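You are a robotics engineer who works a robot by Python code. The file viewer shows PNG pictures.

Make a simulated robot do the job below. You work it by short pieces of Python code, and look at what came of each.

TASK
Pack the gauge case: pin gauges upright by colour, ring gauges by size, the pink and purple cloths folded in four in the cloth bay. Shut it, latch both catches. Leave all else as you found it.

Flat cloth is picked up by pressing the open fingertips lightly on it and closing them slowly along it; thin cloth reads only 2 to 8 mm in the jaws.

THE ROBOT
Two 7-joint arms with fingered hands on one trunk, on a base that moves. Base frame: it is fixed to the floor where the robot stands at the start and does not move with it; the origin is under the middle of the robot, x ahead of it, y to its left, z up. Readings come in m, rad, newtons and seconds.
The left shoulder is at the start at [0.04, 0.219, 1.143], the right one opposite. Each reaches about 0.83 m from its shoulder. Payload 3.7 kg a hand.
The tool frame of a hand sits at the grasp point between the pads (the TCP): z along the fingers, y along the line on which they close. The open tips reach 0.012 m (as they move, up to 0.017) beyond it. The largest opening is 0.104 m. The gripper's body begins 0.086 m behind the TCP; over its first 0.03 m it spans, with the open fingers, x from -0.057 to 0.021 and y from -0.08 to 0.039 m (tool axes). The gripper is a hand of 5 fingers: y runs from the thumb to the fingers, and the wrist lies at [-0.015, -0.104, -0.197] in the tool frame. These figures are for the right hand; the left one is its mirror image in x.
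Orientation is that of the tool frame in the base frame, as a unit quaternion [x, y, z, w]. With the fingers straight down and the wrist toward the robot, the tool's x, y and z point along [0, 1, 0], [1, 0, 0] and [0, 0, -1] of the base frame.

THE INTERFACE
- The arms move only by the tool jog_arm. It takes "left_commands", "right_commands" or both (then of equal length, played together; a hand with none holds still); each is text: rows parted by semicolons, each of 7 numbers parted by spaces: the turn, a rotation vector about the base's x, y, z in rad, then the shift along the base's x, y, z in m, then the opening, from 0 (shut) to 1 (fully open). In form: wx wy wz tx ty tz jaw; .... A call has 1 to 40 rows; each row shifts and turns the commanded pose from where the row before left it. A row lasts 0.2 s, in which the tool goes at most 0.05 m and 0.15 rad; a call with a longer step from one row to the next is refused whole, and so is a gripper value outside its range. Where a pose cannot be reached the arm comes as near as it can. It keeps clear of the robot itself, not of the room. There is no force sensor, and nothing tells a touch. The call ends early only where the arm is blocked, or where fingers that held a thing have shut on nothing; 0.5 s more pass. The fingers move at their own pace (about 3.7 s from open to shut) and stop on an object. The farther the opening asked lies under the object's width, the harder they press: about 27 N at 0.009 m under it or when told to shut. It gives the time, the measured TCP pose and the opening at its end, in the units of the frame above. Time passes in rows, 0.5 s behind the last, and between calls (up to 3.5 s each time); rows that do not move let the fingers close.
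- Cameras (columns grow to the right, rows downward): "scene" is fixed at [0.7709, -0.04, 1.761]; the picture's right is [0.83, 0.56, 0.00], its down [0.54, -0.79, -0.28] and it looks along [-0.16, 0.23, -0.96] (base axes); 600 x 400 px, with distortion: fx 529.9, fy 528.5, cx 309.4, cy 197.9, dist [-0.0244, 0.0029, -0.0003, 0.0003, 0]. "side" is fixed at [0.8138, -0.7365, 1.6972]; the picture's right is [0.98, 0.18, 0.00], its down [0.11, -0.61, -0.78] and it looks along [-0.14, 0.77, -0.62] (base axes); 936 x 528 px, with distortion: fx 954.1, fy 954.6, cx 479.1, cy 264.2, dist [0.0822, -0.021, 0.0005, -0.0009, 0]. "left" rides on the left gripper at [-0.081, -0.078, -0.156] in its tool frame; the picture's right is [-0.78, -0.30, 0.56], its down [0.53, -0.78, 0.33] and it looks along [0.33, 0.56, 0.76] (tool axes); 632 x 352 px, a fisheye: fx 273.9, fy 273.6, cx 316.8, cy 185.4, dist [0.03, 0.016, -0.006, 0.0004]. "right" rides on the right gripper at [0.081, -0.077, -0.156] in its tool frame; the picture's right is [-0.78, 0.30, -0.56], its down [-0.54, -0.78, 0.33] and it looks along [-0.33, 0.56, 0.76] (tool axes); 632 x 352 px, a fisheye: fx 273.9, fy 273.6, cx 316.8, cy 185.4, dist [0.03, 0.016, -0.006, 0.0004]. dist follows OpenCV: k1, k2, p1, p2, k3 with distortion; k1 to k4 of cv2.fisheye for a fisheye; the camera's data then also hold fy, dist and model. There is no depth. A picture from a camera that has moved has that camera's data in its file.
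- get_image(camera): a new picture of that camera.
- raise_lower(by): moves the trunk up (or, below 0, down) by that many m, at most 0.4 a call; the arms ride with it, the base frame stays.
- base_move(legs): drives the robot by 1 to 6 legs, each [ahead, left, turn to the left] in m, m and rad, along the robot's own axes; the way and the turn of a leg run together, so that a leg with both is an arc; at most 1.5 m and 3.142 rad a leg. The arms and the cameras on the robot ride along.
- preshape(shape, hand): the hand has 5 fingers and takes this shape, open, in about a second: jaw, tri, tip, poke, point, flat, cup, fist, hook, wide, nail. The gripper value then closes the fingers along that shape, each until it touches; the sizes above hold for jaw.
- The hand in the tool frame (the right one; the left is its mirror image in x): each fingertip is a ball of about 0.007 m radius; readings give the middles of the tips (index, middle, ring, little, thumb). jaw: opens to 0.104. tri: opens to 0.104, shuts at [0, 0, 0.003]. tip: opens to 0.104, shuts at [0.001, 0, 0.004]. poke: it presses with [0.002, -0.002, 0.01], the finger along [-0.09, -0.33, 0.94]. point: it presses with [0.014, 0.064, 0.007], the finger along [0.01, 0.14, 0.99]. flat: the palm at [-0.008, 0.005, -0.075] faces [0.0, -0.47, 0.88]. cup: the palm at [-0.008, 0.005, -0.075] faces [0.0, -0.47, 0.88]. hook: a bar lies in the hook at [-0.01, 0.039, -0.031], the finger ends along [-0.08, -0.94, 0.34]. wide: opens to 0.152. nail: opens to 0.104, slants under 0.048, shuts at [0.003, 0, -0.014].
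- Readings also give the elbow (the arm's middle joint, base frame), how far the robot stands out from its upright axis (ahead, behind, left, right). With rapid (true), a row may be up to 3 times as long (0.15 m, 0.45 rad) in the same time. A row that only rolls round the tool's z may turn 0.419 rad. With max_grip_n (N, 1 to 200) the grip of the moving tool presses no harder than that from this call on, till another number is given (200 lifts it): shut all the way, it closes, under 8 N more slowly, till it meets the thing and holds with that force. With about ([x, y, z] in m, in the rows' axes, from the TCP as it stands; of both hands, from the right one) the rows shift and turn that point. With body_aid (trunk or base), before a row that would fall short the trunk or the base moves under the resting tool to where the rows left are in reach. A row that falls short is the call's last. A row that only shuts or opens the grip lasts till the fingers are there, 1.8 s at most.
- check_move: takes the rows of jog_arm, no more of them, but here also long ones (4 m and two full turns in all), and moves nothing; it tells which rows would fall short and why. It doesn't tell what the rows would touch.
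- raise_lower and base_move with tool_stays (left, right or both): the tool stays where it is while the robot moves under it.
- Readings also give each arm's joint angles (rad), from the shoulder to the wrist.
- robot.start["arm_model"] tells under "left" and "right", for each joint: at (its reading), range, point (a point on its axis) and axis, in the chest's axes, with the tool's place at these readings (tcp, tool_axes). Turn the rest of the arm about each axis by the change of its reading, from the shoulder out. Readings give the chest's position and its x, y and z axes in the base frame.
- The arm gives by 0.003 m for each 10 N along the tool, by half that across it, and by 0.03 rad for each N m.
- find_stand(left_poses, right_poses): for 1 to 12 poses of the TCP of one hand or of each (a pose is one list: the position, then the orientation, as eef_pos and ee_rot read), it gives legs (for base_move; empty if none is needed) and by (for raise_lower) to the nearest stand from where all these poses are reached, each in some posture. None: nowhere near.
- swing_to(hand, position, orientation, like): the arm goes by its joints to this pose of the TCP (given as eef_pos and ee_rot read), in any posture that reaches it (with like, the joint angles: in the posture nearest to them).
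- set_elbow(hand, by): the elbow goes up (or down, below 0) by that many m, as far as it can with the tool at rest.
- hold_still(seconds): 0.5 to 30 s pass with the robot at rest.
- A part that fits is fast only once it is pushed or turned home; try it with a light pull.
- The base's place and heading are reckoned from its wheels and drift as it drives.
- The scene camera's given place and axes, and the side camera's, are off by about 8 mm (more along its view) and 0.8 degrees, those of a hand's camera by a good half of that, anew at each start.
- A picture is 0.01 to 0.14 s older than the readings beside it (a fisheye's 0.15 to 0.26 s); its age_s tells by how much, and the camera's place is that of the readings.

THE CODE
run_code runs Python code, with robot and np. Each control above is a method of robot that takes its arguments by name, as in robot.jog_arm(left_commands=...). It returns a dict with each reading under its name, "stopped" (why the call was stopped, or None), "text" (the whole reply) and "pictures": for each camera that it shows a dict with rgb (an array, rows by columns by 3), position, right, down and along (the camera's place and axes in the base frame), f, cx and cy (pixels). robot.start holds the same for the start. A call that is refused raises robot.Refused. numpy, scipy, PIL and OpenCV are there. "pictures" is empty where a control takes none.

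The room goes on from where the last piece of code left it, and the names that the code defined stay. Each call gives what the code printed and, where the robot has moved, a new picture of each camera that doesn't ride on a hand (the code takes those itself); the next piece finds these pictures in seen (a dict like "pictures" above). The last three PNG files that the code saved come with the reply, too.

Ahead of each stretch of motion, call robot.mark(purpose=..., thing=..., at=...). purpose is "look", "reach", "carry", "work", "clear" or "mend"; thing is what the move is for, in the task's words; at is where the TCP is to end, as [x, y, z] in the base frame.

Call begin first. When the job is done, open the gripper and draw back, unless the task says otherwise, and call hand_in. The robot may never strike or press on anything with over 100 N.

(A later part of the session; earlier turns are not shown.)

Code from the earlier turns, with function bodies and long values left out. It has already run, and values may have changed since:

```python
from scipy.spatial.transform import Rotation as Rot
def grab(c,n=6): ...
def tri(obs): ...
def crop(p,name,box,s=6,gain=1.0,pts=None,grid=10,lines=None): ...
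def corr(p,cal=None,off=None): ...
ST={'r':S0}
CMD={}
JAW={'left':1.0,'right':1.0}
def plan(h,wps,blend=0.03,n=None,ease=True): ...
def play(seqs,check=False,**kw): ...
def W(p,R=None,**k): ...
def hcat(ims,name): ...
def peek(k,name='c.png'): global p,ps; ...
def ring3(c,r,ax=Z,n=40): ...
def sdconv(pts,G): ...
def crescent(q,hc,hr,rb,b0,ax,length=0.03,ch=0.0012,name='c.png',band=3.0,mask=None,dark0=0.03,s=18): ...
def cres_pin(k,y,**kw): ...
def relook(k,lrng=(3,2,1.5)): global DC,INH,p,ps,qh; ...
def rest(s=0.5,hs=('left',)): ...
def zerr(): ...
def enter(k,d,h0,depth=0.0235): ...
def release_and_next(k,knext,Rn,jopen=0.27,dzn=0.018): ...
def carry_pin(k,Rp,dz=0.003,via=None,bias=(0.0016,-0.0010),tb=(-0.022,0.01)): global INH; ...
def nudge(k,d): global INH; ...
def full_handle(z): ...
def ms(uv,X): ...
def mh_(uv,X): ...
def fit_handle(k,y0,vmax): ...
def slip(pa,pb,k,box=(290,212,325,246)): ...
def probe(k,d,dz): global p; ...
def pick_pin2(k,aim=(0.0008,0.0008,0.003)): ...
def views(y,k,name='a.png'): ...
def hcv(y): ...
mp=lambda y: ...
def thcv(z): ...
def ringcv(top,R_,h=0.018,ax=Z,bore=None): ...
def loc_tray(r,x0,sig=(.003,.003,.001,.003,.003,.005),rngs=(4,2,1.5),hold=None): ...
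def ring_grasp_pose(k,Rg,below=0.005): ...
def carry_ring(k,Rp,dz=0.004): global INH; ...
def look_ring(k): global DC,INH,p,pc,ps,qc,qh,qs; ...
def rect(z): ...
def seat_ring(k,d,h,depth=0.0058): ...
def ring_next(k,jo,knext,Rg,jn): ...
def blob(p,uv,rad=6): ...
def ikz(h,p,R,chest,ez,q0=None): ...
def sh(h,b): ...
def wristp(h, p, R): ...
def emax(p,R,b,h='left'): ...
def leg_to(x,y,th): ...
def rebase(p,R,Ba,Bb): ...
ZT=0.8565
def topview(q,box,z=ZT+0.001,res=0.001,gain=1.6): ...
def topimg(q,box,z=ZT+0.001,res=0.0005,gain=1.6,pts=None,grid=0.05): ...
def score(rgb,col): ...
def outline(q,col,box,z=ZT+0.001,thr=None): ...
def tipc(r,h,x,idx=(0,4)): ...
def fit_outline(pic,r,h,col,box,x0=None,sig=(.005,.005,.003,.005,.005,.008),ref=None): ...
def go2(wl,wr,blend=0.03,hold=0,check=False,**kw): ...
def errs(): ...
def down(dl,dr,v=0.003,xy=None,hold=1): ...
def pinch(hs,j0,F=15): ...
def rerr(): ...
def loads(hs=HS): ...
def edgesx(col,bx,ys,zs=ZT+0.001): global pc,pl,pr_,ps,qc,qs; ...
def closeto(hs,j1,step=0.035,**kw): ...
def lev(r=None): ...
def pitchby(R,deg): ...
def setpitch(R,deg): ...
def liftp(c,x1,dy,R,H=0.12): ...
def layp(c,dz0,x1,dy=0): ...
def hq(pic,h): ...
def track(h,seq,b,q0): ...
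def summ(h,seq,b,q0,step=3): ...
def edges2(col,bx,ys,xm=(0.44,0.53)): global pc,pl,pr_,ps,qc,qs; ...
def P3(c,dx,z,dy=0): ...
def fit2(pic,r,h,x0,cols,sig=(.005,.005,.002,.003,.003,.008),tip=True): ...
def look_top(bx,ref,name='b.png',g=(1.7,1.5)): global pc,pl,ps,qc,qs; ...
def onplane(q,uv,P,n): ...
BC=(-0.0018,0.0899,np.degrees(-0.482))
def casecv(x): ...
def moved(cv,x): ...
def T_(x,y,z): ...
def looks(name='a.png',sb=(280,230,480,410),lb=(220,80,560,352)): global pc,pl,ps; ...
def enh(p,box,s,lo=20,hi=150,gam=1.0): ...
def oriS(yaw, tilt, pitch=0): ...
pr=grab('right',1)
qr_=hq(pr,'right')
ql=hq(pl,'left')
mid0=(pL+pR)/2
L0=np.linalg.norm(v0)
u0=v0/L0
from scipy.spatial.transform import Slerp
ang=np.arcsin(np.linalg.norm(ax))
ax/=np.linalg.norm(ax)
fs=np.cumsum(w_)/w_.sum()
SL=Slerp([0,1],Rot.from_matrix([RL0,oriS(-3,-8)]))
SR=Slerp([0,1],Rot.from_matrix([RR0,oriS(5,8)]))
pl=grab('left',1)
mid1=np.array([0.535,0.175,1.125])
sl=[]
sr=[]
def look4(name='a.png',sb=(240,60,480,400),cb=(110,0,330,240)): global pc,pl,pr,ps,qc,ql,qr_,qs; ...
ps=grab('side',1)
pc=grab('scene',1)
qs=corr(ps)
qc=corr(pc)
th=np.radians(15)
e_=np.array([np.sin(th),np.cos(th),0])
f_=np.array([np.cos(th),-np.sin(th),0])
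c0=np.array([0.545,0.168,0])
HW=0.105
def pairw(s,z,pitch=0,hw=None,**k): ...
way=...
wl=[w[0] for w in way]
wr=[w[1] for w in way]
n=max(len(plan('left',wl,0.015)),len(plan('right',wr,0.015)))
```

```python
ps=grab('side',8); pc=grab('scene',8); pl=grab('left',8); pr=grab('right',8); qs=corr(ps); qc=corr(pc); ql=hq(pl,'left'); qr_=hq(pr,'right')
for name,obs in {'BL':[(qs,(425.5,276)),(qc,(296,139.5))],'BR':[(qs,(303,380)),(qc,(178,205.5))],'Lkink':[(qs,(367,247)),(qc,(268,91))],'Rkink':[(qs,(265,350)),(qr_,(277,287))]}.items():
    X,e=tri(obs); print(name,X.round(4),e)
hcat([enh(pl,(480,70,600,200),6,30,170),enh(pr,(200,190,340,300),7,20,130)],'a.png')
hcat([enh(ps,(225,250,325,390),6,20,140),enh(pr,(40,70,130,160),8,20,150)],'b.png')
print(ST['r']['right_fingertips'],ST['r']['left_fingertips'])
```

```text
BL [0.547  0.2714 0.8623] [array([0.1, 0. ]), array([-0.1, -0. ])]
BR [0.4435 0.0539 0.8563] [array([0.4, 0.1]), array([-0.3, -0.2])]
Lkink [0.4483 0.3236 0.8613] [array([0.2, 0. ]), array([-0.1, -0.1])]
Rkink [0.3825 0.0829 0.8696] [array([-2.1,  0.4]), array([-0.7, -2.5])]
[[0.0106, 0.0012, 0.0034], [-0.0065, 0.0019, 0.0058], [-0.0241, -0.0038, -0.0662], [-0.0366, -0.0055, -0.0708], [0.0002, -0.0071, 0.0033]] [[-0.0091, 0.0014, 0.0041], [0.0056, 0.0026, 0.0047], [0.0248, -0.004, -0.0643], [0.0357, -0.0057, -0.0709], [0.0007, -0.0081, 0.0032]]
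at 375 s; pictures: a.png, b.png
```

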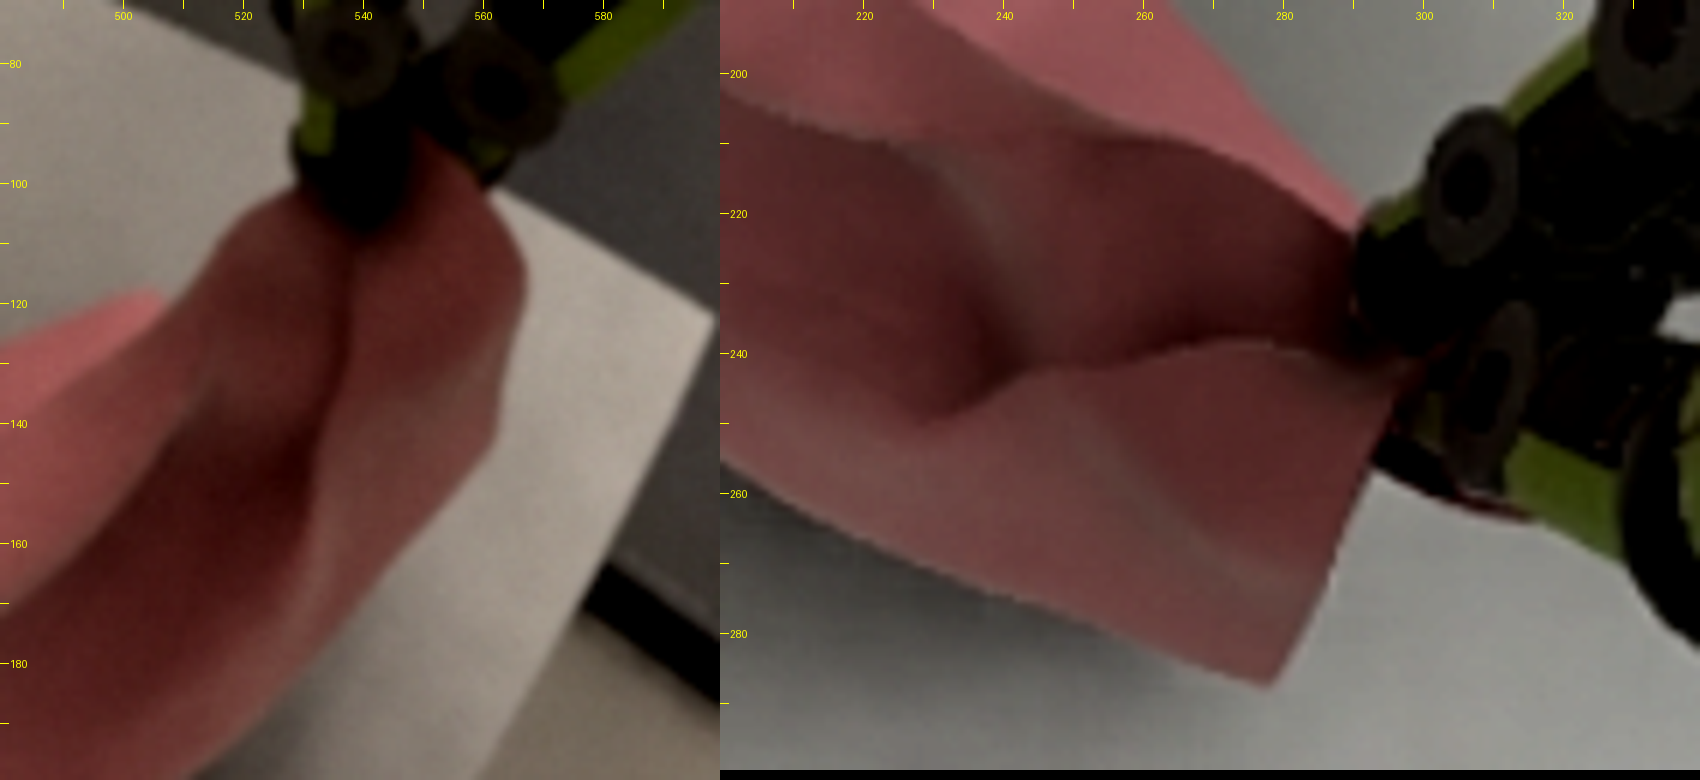

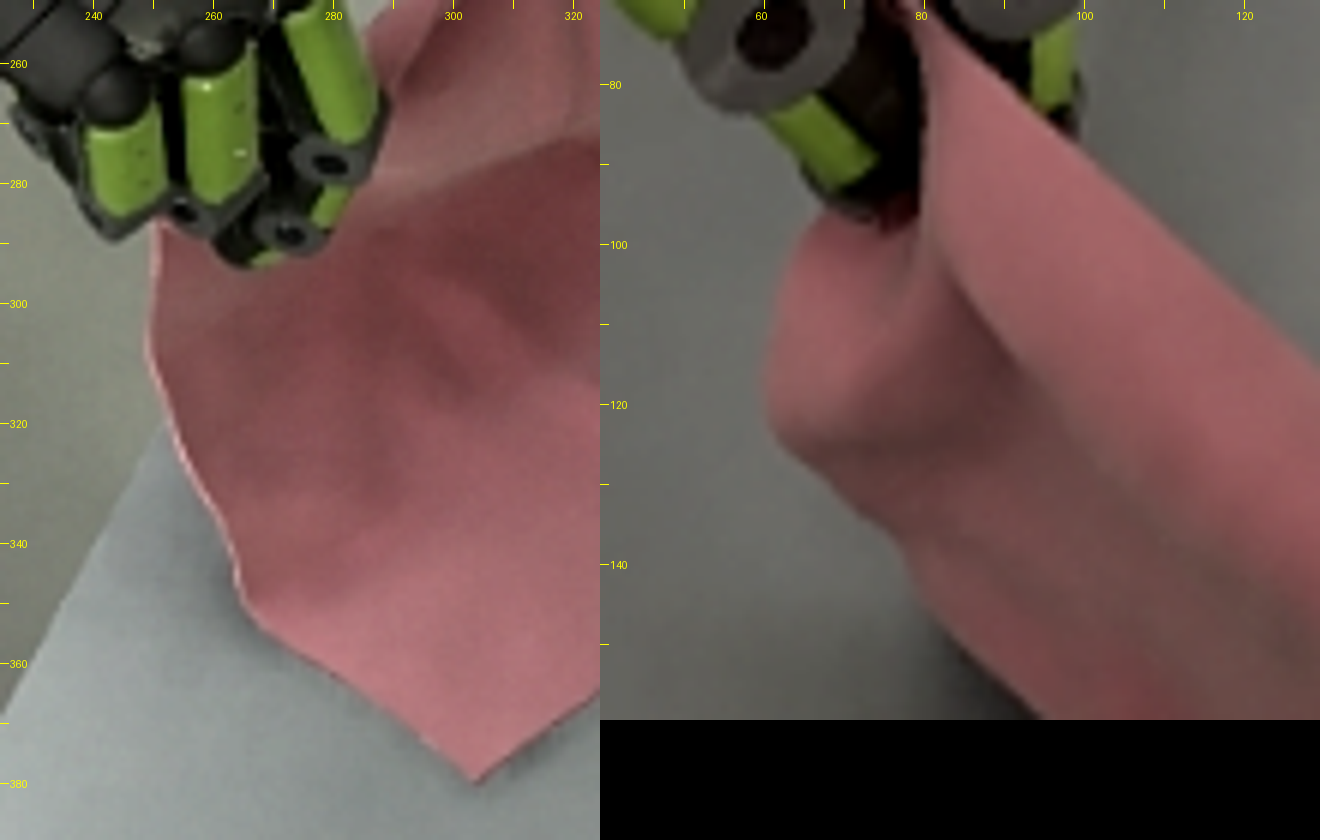

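```python
BL=np.array([0.547,0.2714,0]); BR=np.array([0.4435,0.0539,0]); th=np.radians(26); f_=np.array([np.cos(th),-np.sin(th),0]); e_=np.array([np.sin(th),np.cos(th),0])
oL=np.array([0.0007,-0.005,0]); oR=np.array([0.004,-0.003,0])
def PL(s,z,i=0.016): return BL+s*f_-i*e_+[0,0,z]-oL
def PR(s,z,i=0.018): return BR+s*f_+i*e_+[0,0,z]-oR
wl=[W(PL(-0.112,0.962),oriS(-26,-10,-2),v=0.012),W(PL(-0.085,0.950),oriS(-28,-8,-4),v=0.015),W(PL(-0.048,0.915),oriS(-30,-6,0),v=0.015),W(PL(-0.028,0.884),oriS(-30,-5,6),v=0.012)]
wr=[W(PR(-0.108,0.938),oriS(-6,8,-2),v=0.012),W(PR(-0.088,0.930),oriS(0,6,-4),v=0.012),W(PR(-0.058,0.905),oriS(4,4,0),v=0.012),W(PR(-0.040,0.882),oriS(6,3,6),v=0.012)]
def seg2(wl,wr,ns):
    sl=[];sr=[]
    for h,ws,s in(('left',wl,sl),('right',wr,sr)):
        p,R=CMD[h]
        for w,n in zip(ws,ns):
            S=Slerp([0,1],Rot.from_matrix([R,w['R']]))
            for k in range(1,n+1): s.append((p+(w['p']-p)*k/n,S(k/n).as_matrix(),w.get('j',JAW[h])))
            p,R=w['p'],w['R']
    return sl,sr
sl,sr=seg2(wl,wr,[5,3,3,3])
summ('left',sl,BC,np.array(ST['r']['left_joint angles']),step=4); summ('right',sr,BC,np.array(ST['r']['right_joint angles']),step=4)
t=play({'left':sl,'right':sr},check=True)
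if t.startswith('every'):
    robot.mark(purpose='work',thing='pink cloth',at=sl[-1][0].tolist())
    play({'left':sl,'right':sr})
    look4(sb=(210,170,470,420),cb=(110,40,340,260))
```

```text
left [0.449 0.304 0.97 ] [ 0.65  2.24 -0.97  2.38  1.62 -0.43  0.58] e 0.0000 elb [0.161 0.543 1.297] 0.266 0.584
   left [0.439 0.311 0.962] [ 0.73  2.22 -1.05  2.35  1.79 -0.48  0.29] e 0.0000 elb [0.156 0.551 1.282] 0.274 0.585
   left [0.474 0.294 0.938] [ 0.6   2.04 -0.92  2.26  1.59 -0.53  0.44] e 0.0000 elb [0.21  0.552 1.258] 0.297 0.578
   left [0.508 0.277 0.894] [ 0.6   1.87 -1.03  2.2   1.13 -0.43  0.71] e 0.0000 elb [0.243 0.556 1.214] 0.312 0.572
   left [0.514 0.274 0.884] [ 0.64  1.84 -1.09  2.19  0.99 -0.41  0.81] e 0.0000 elb [0.247 0.556 1.203] 0.315 0.571
   right [0.388 0.103 0.965] [ 1.73 -0.13 -1.63  1.84 -2.09  1.39 -1.38] e 0.0000 elb [ 0.231 -0.211  1.191] 0.402 0.187
   right [0.35  0.12  0.938] [ 1.69 -0.16 -1.67  1.92 -2.13  1.41 -1.29] e 0.0000 elb [ 0.235 -0.201  1.178] 0.382 0.194
   right [0.377 0.107 0.922] [ 1.67 -0.13 -1.71  1.83 -2.13  1.28 -1.52] e 0.0000 elb [ 0.233 -0.213  1.171] 0.403 0.186
   right [0.406 0.093 0.89 ] [ 1.62 -0.1  -1.82  1.81 -2.33  1.18 -1.54] e 0.0000 elb [ 0.231 -0.221  1.153] 0.408 0.18
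   right [0.411 0.091 0.882] [ 1.6  -0.1  -1.85  1.81 -2.4   1.16 -1.52] e 0.0000 elb [ 0.231 -0.223  1.147] 0.408 0.179
check: every row is in reach
left fingertips at the last pose, as now bent (base frame): [[0.51, 0.266, 0.881], [0.519, 0.278, 0.879], [0.519, 0.307, 0.946], [0.523, 0.319, 0.951], [0.506, 0.279, 0.88]]
right fingertips at the last pose, as now bent (base frame): [[0.41, 0.101, 0.879], [0.414, 0.083, 0.877], [0.402, 0.06, 0.946], [0.401, 0.048, 0.95], [0.405, 0.09, 0.879]]
t 378.3 stop None base [-0.0018, 0.0899, -0.482]
 left [0.5118 0.2733 0.8845] w 0.0000 elbow [0.249, 0.5541, 1.2123] err [-2.3 -1.   0.5] 0.004
 right [0.4099 0.0916 0.8837] w 0.0000 elbow [0.222, -0.2361, 1.0709] err [-1.5  1.   1.7] 0.008
at 378 s; pictures: scene, side, a.png, b.png
```

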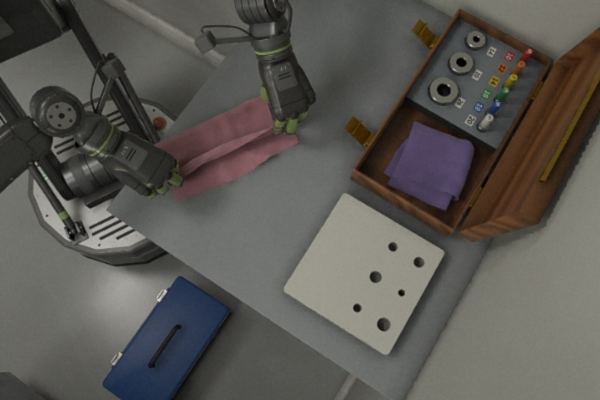

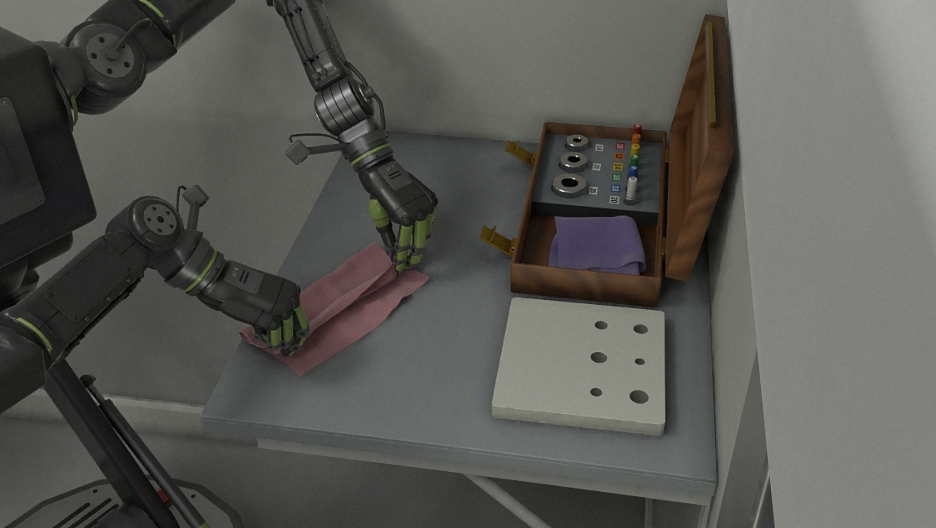

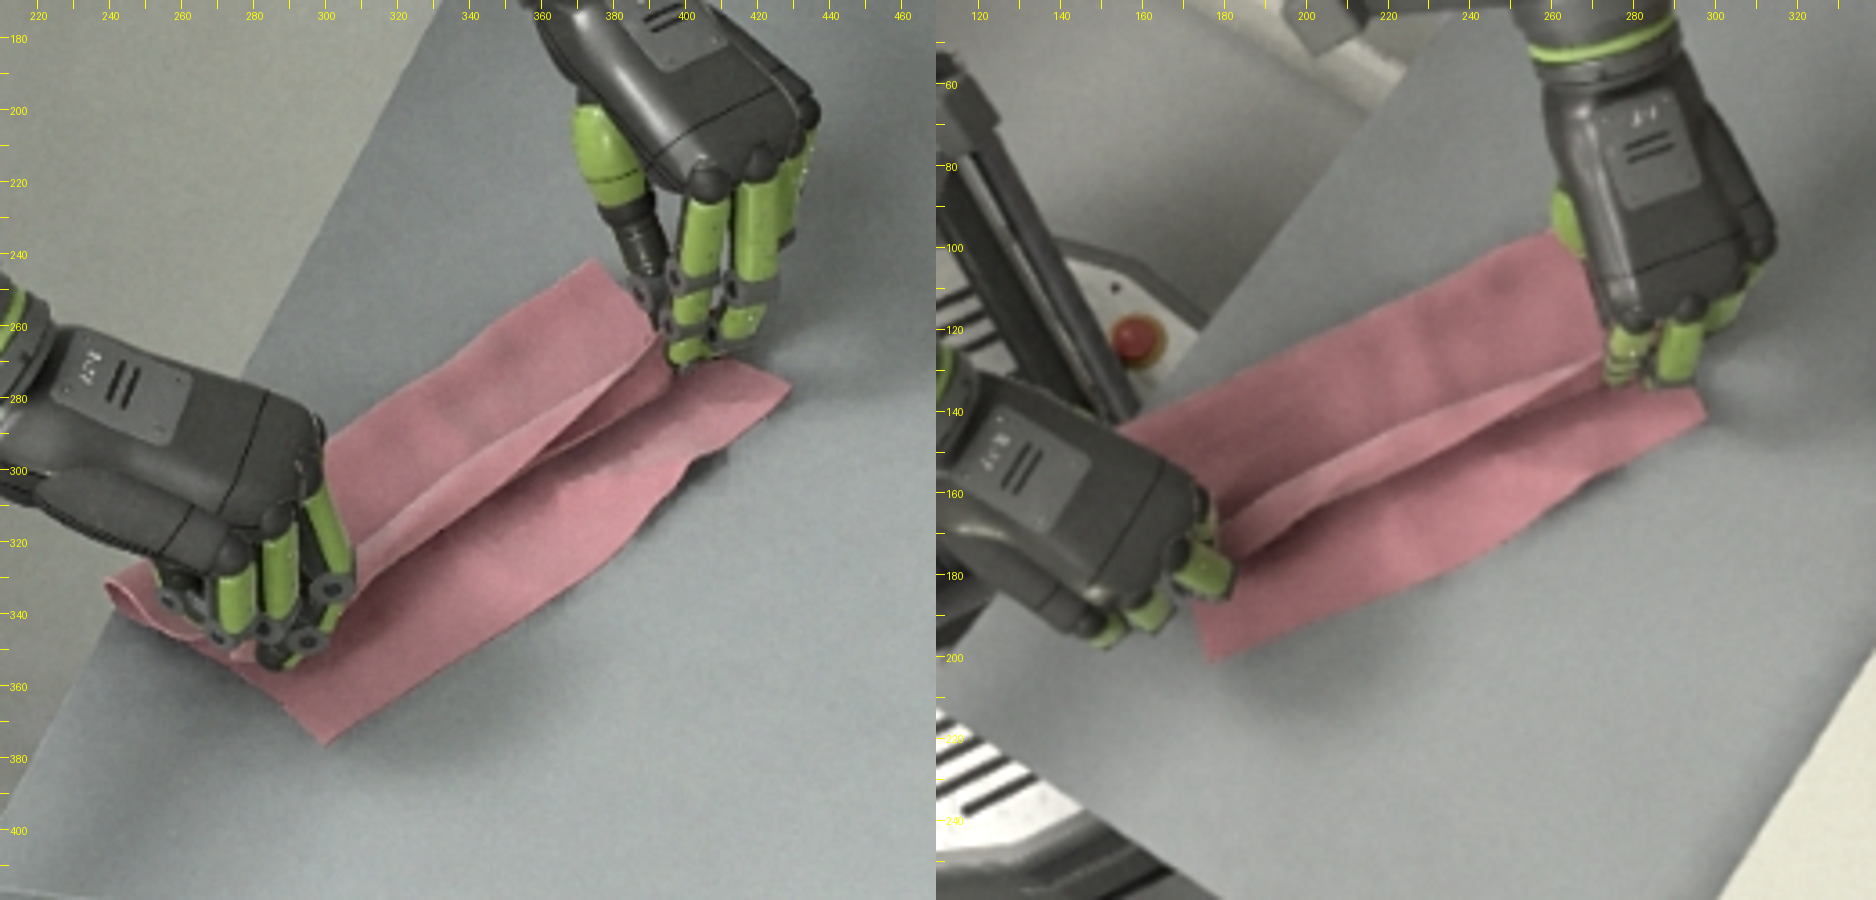

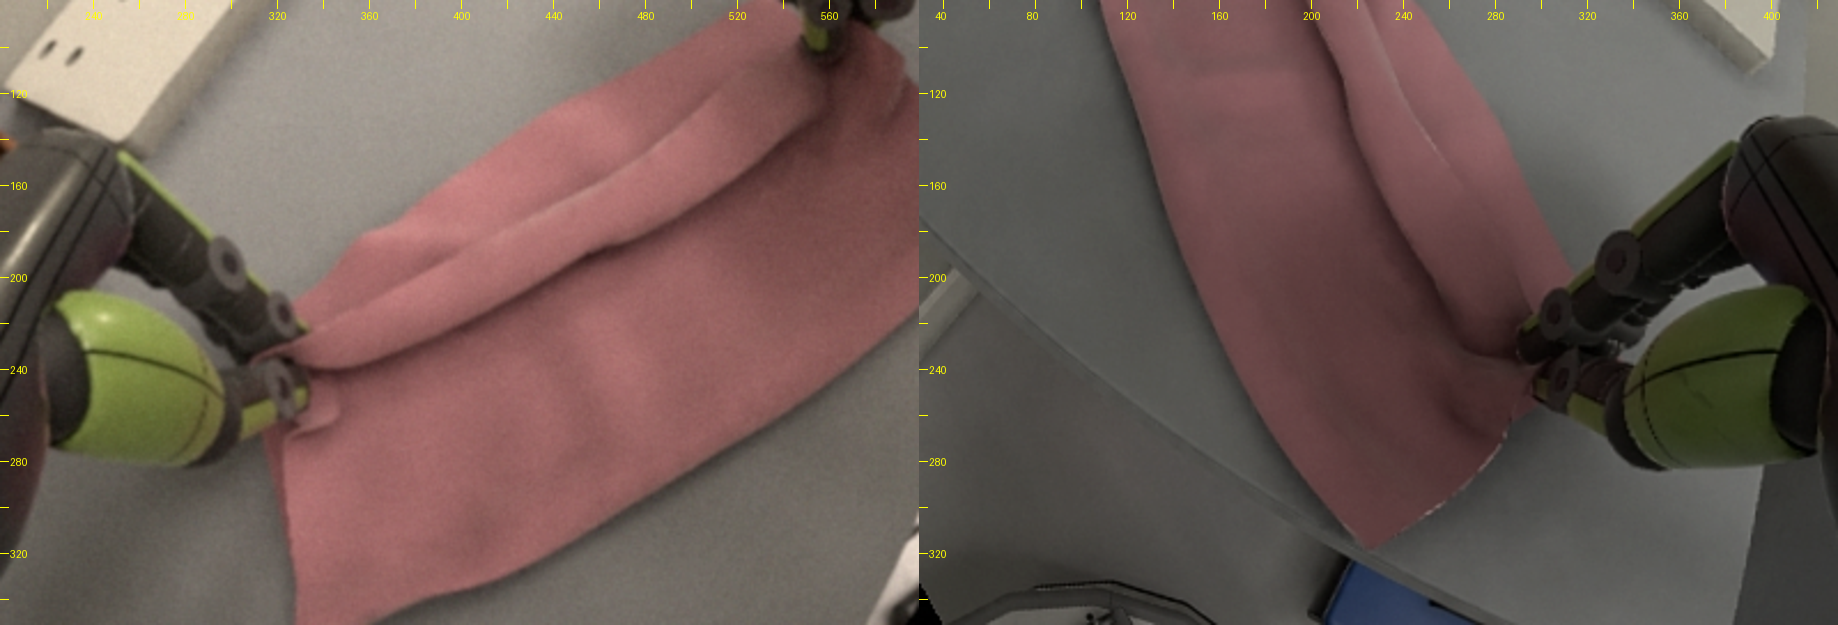

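```python
ps=grab('side',6); pc=grab('scene',6); qs=corr(ps); qc=corr(pc)
bx=(0.32,0.58,0.03,0.35)
ref=np.array([BL,BR,BL-0.12*f_,BR-0.12*f_])
hcat([topimg(q,bx,z=ZT+0.004,res=0.0004,gain=g,pts=ref) for q,g in((qs,1.7),(qc,1.5))],'a.png')
hcat([topimg(q,bx,z=ZT+0.004,res=0.0004,gain=g,pts=ref) for q,g in((ql,1.5),(qr_,1.7))],'b.png')
```

```text
at 378 s; pictures: a.png, b.png
```

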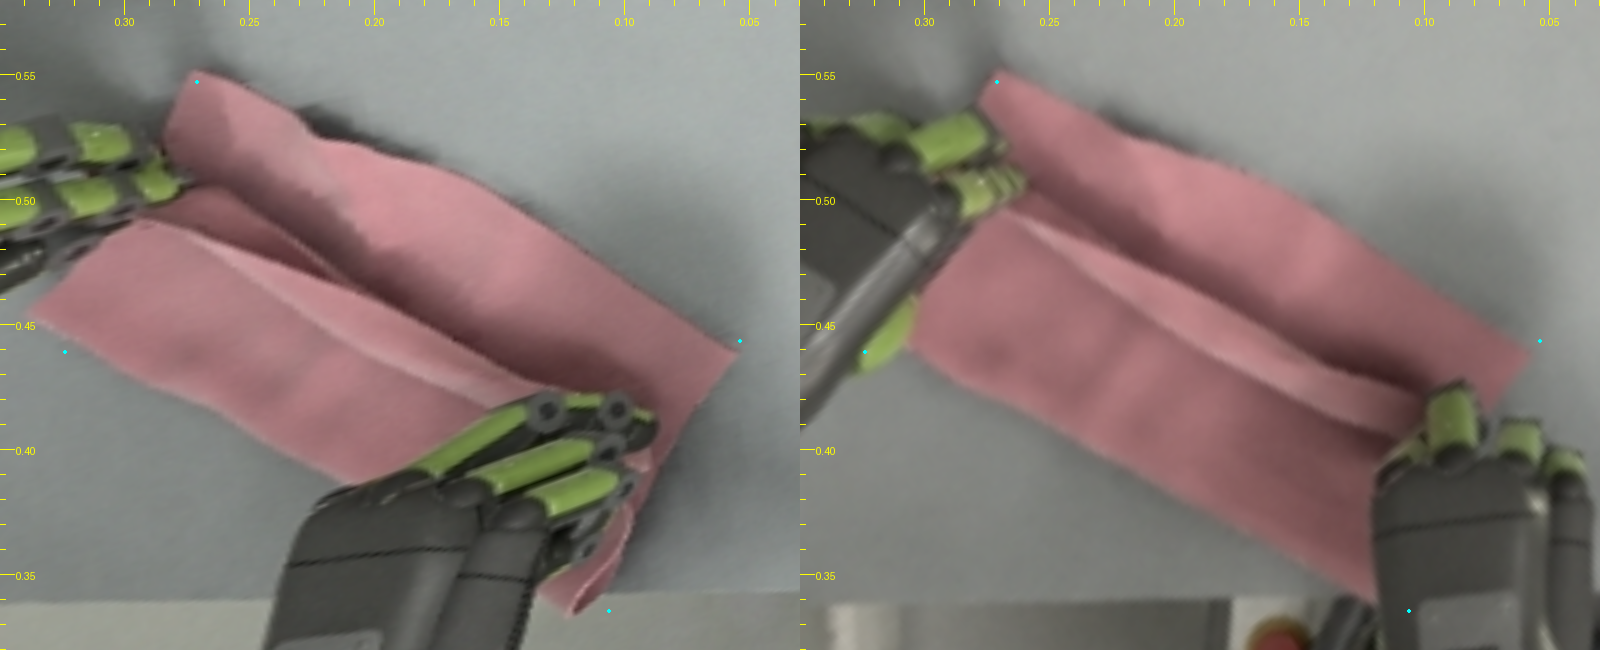

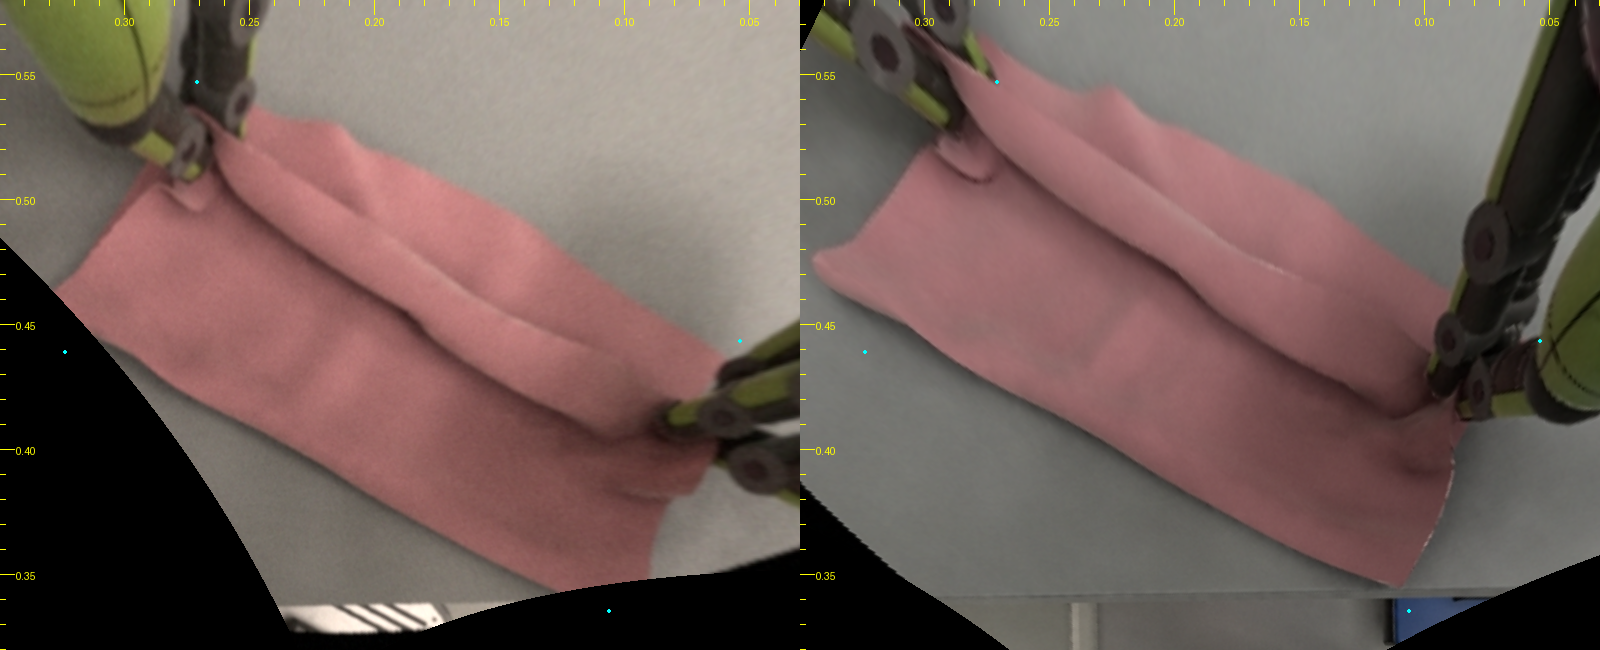

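```python
BL=np.array([0.552,0.272,0]); BR=np.array([0.439,0.055,0]); th=np.radians(27); f_=np.array([np.cos(th),-np.sin(th),0]); e_=np.array([np.sin(th),np.cos(th),0])
wl=[W(PL(-0.010,0.885,0.017),oriS(-30,-4,-20))]; wr=[W(PR(-0.010,0.884,0.017),oriS(4,2,-20))]
sl,sr=seg2(wl,wr,[7])
summ('left',sl,BC,np.array(ST['r']['left_joint angles']),step=6); summ('right',sr,BC,np.array(ST['r']['right_joint angles']),step=6)
t=play({'left':sl,'right':sr},check=True)
if t.startswith('every'):
    play({'left':sl,'right':sr})
    look4(sb=(210,170,470,420),cb=(110,40,340,260))
```

```text
left [0.517 0.273 0.884] [ 0.59  1.81 -1.    2.16  1.15 -0.5   0.68] e 0.0000 elb [0.256 0.554 1.198] 0.323 0.567
   left [0.535 0.266 0.885] [ 0.74  1.43 -0.79  1.88  1.41 -1.26  0.4 ] e 0.0000 elb [0.321 0.52  1.111] 0.393 0.522
   left [0.535 0.266 0.885] [ 0.74  1.43 -0.79  1.88  1.41 -1.26  0.4 ] e 0.0000 elb [0.321 0.52  1.111] 0.393 0.522
   right [0.415 0.089 0.882] [ 1.34 -0.07 -1.61  1.76 -2.44  1.34 -1.81] e 0.0000 elb [ 0.221 -0.228  1.072] 0.42 0.175
   right [0.434 0.078 0.884] [ 1.38 -0.21 -1.49  1.31 -2.01  1.45 -2.16] e 0.0000 elb [ 0.236 -0.186  1.088] 0.508 0.131
   right [0.434 0.078 0.884] [ 1.38 -0.21 -1.49  1.31 -2.01  1.45 -2.16] e 0.0000 elb [ 0.236 -0.186  1.088] 0.508 0.131
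check: every row is in reach
left fingertips at the last pose, as now bent (base frame): [[0.53, 0.26, 0.881], [0.537, 0.272, 0.879], [0.563, 0.284, 0.946], [0.569, 0.295, 0.951], [0.525, 0.272, 0.884]]
right fingertips at the last pose, as now bent (base frame): [[0.432, 0.087, 0.881], [0.433, 0.069, 0.879], [0.453, 0.05, 0.947], [0.453, 0.038, 0.952], [0.426, 0.077, 0.884]]
t 380.1 stop None base [-0.0018, 0.0899, -0.482]
 left [0.5317 0.2651 0.8842] w 0.0000 elbow [0.318, 0.5229, 1.1132] err [-3.  -1.3 -0.8] 0.006
 right [0.4341 0.0797 0.8849] w 0.0000 elbow [0.2401, -0.1941, 1.093] err [0.3 2.  0.9] 0.013
at 380 s; pictures: scene, side, a.png, b.png
```

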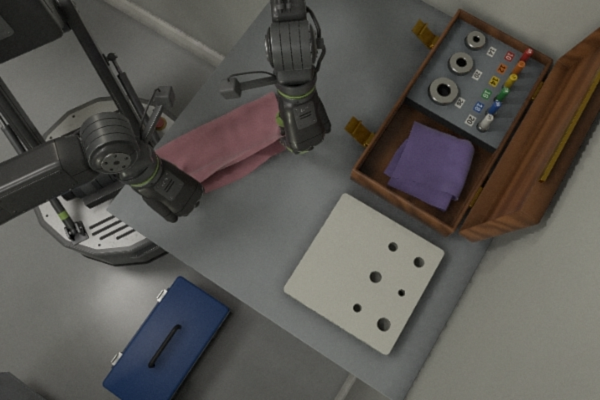

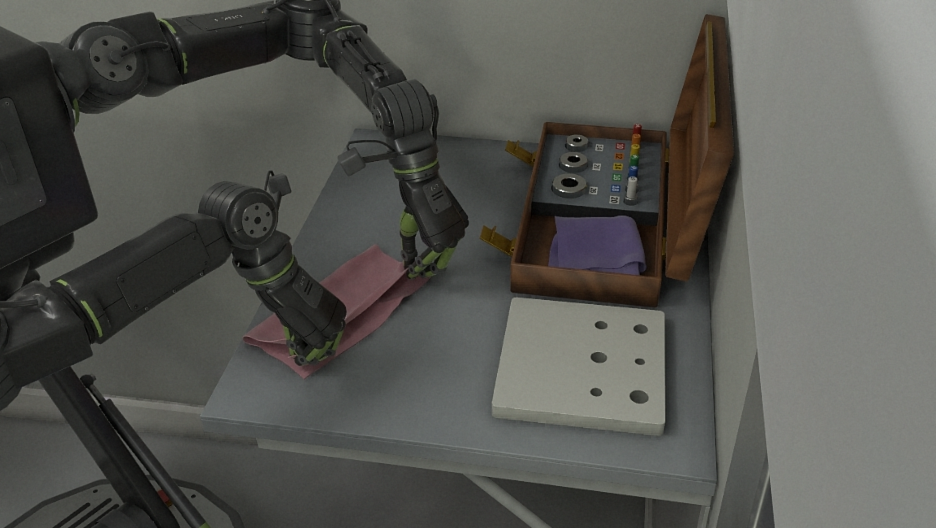

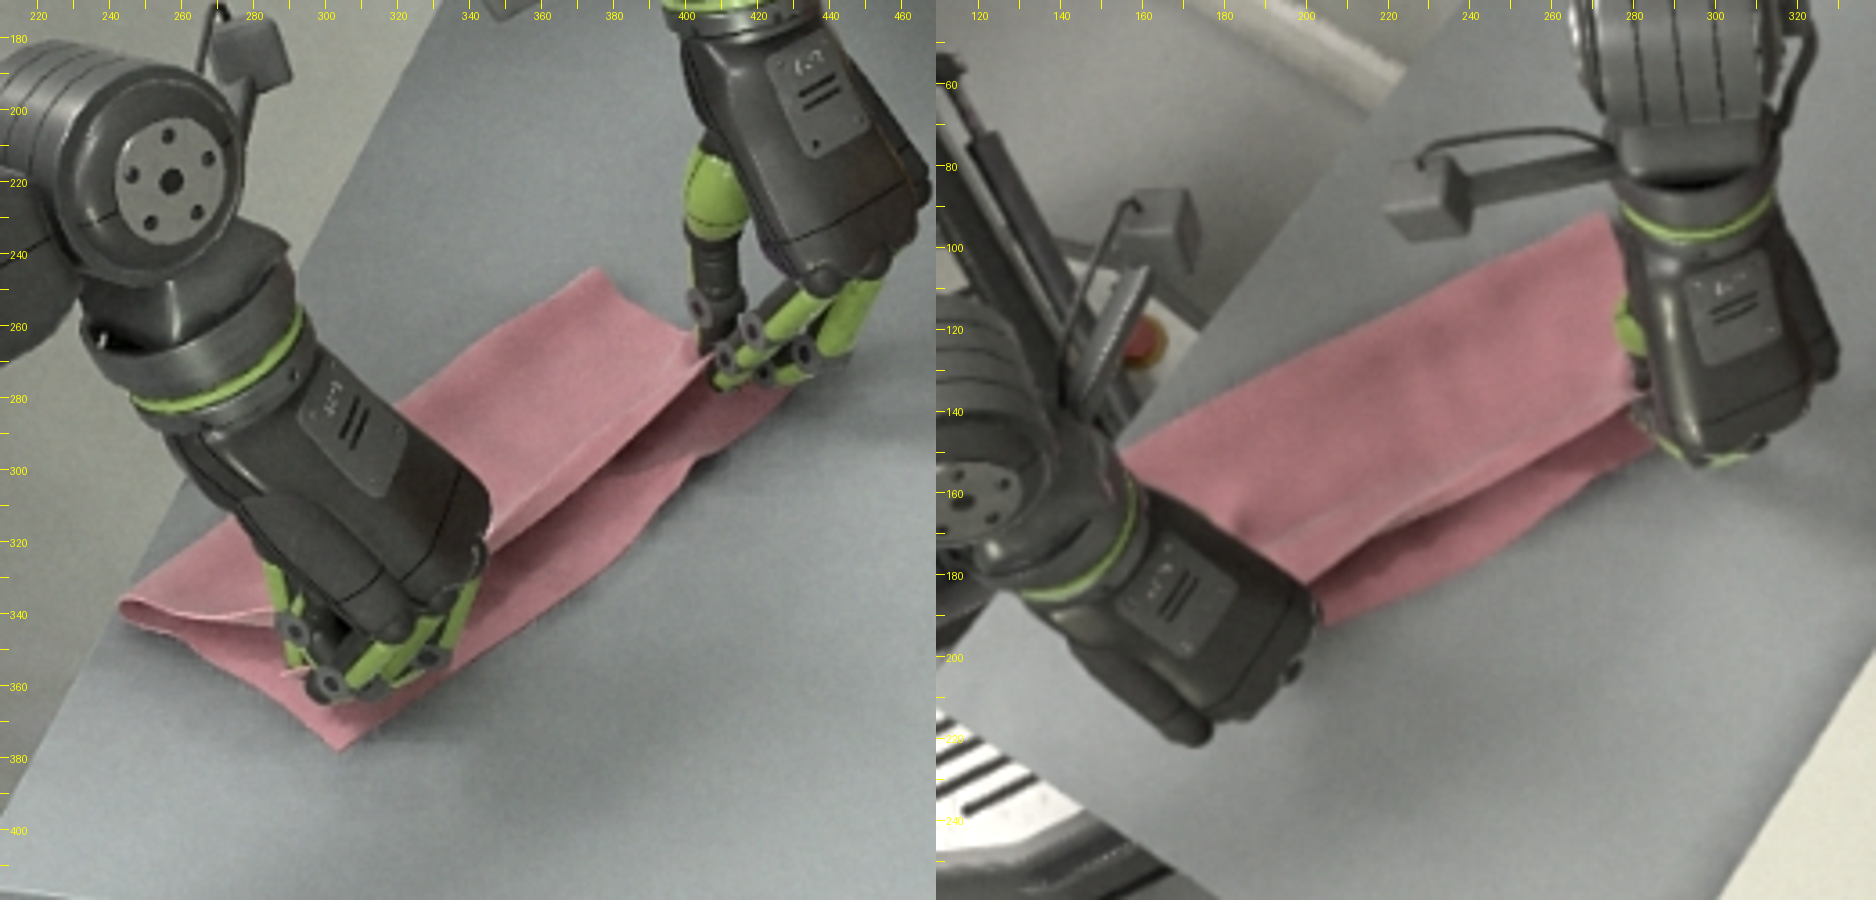

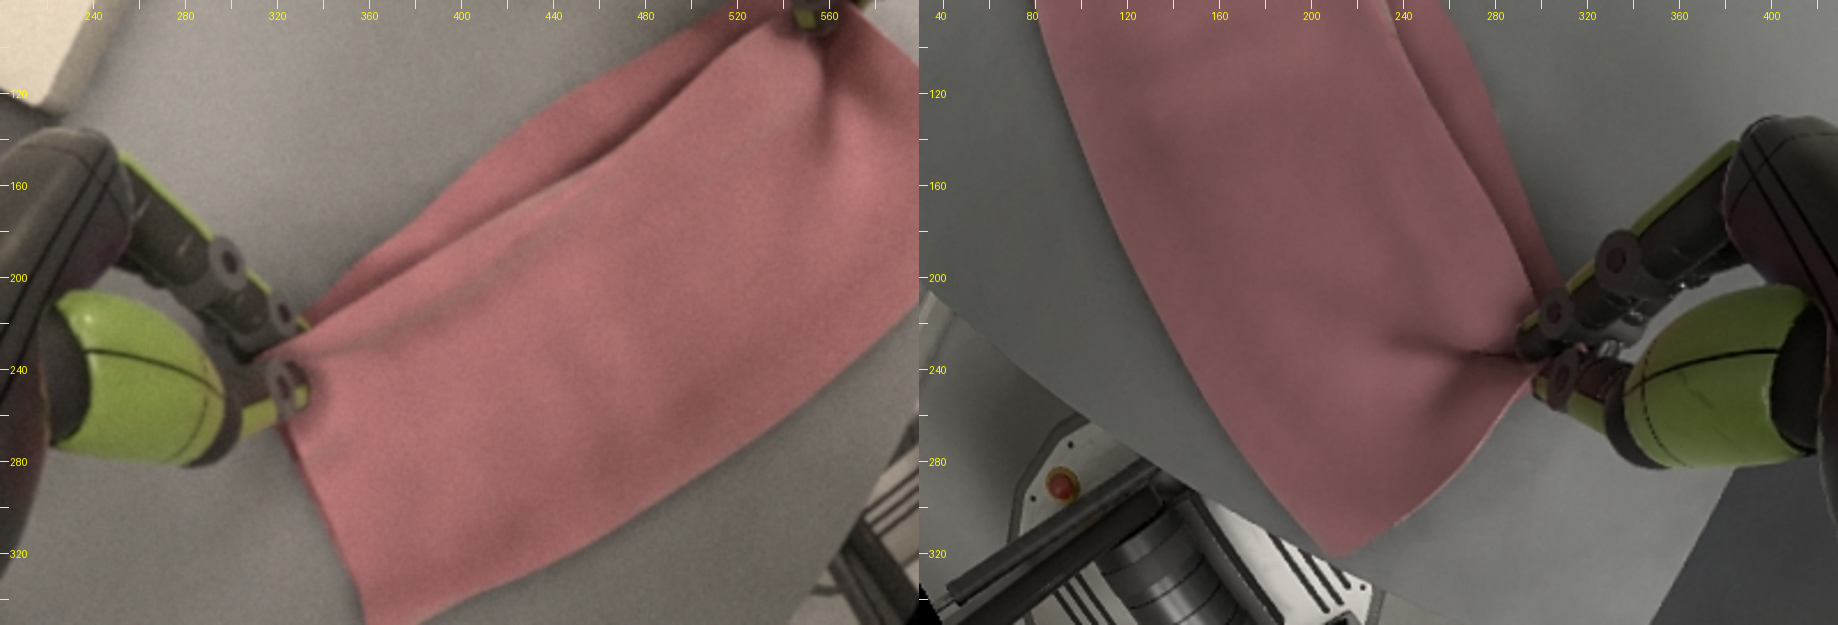

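```python
wl=[W(PL(-0.008,0.881,0.016),oriS(-30,-4,-18))]; wr=[W(PR(-0.012,0.880,0.010),oriS(4,2,-18))]
sl,sr=seg2(wl,wr,[2])
for k in range(1,7):
    d=np.array([0,0,0.0008*k])+0.0012*k*f_
    sl.append((wl[0]['p']+d,wl[0]['R'],0.32)); sr.append((wr[0]['p']+d,wr[0]['R'],0.32))
for d in (np.array([0,0,0.015])+0.016*f_,np.array([0,0,0.035])+0.022*f_,np.array([0,0,0.055])+0.022*f_):
    sl.append((wl[0]['p']+d,wl[0]['R'],0.32)); sr.append((wr[0]['p']+d-0.3*d[2]*e_,wr[0]['R'],0.32))
robot.mark(purpose='clear',thing='pink cloth',at=sl[-1][0].tolist())
play({'left':sl,'right':sr})
look4(sb=(210,170,470,420),cb=(110,40,340,260))
```

```text
t 382.7 stop None base [-0.0018, 0.0899, -0.482]
 left [0.5544 0.2581 0.9359] w 0.0337 elbow [0.334, 0.5089, 1.1009] err [-2.1  1.7 -0.1] 0.003
 right [0.4397 0.0463 0.9354] w 0.0342 elbow [0.237, -0.2231, 1.1409] err [-1.3 -1.4  0.4] 0.006
at 383 s; pictures: scene, side, a.png, b.png
```

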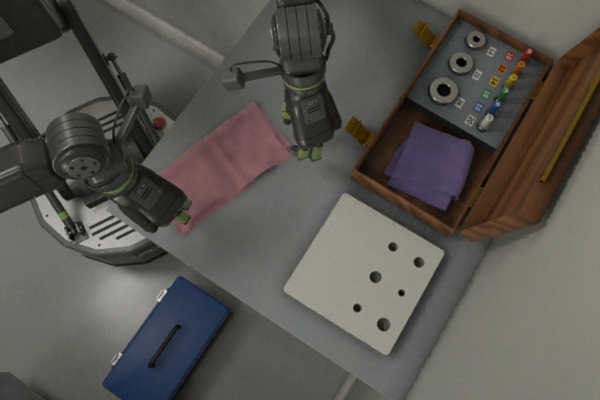

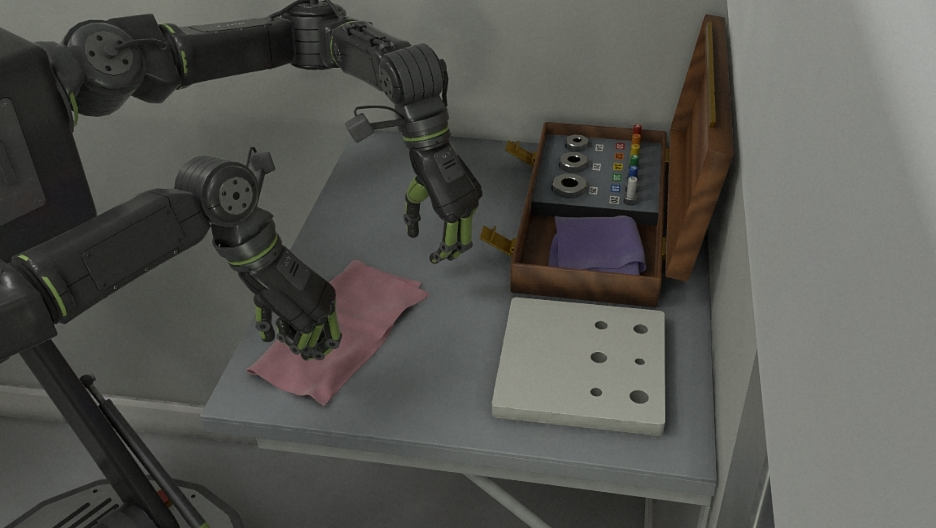

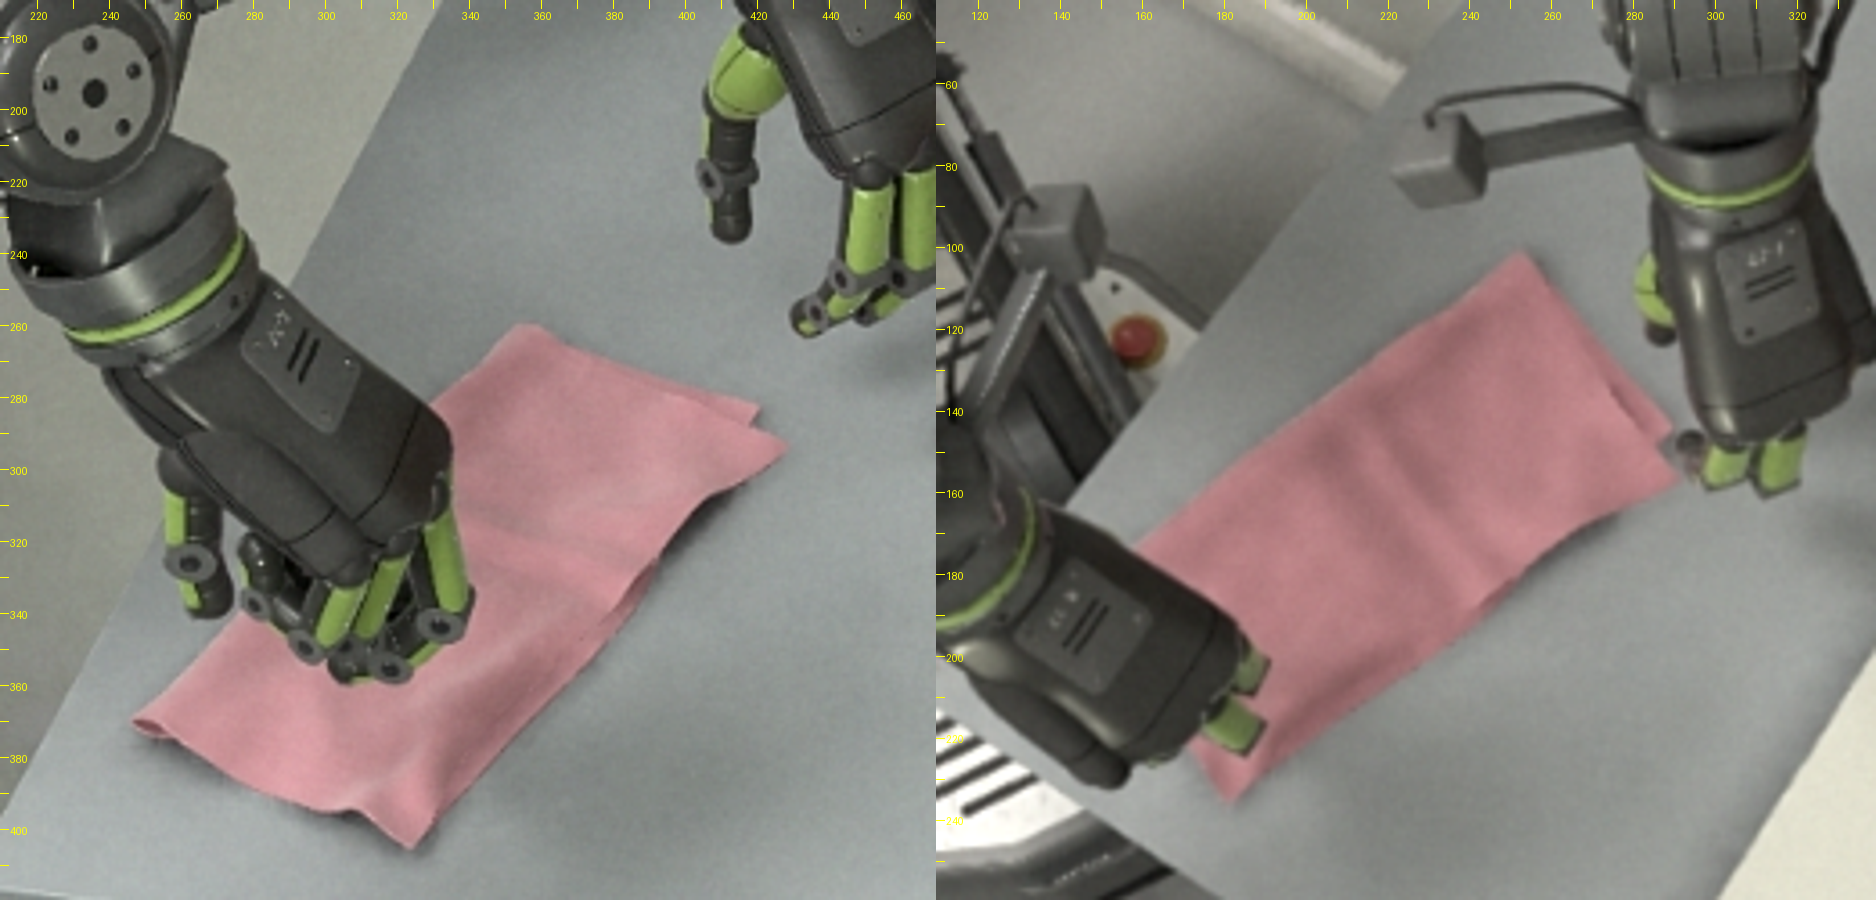

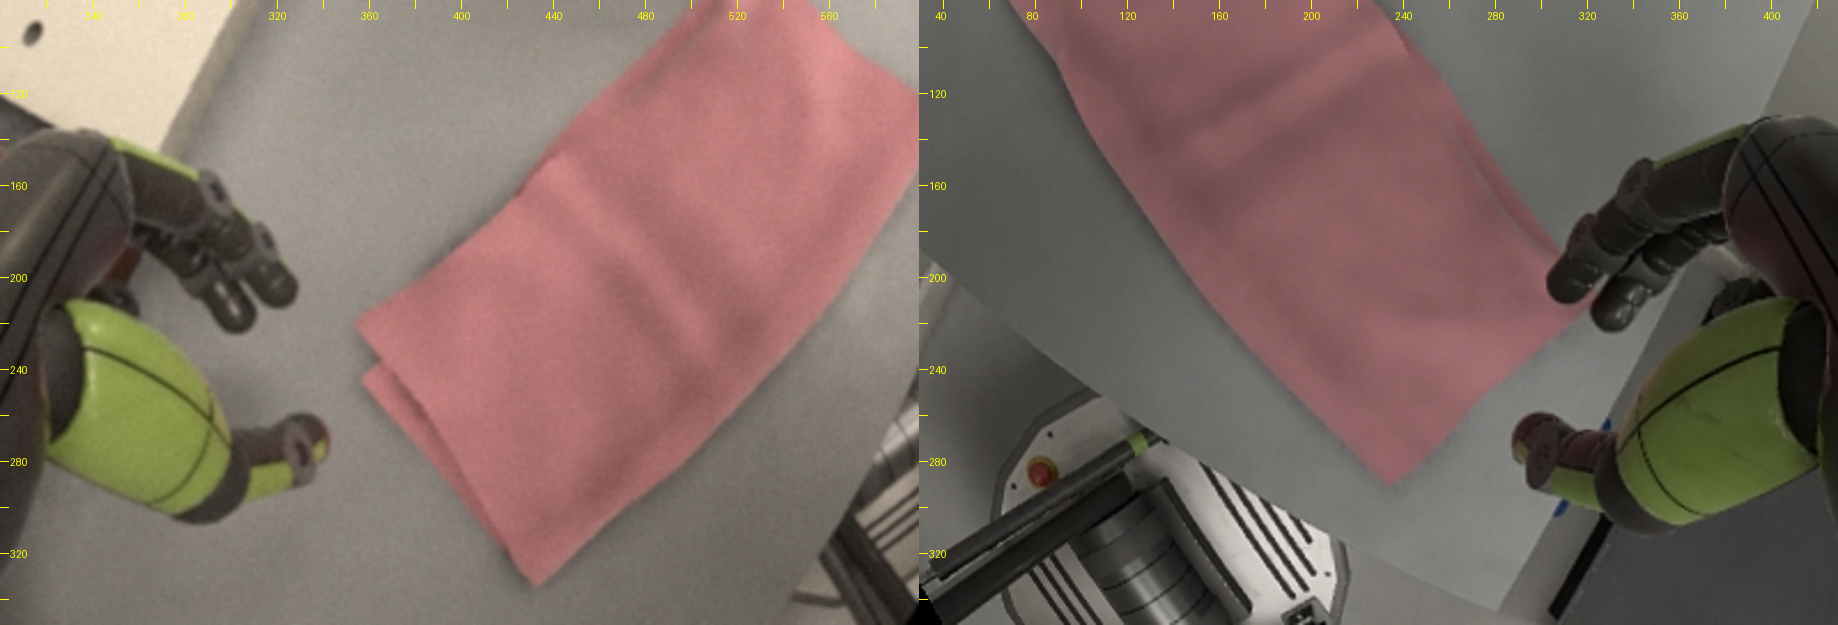

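```python
ps=grab('side',6); pc=grab('scene',6); pl=grab('left',6); pr=grab('right',6); qs=corr(ps); qc=corr(pc); ql=hq(pl,'left'); qr_=hq(pr,'right')
bx=(0.32,0.58,-0.01,0.31)
hcat([topimg(q,bx,z=ZT+0.002,res=0.0004,gain=g) for q,g in((qs,1.7),(qc,1.5))],'a.png')
hcat([topimg(q,bx,z=ZT+0.002,res=0.0004,gain=g) for q,g in((ql,1.5),(qr_,1.7))],'b.png')
```

```text
at 383 s; pictures: a.png, b.png
```

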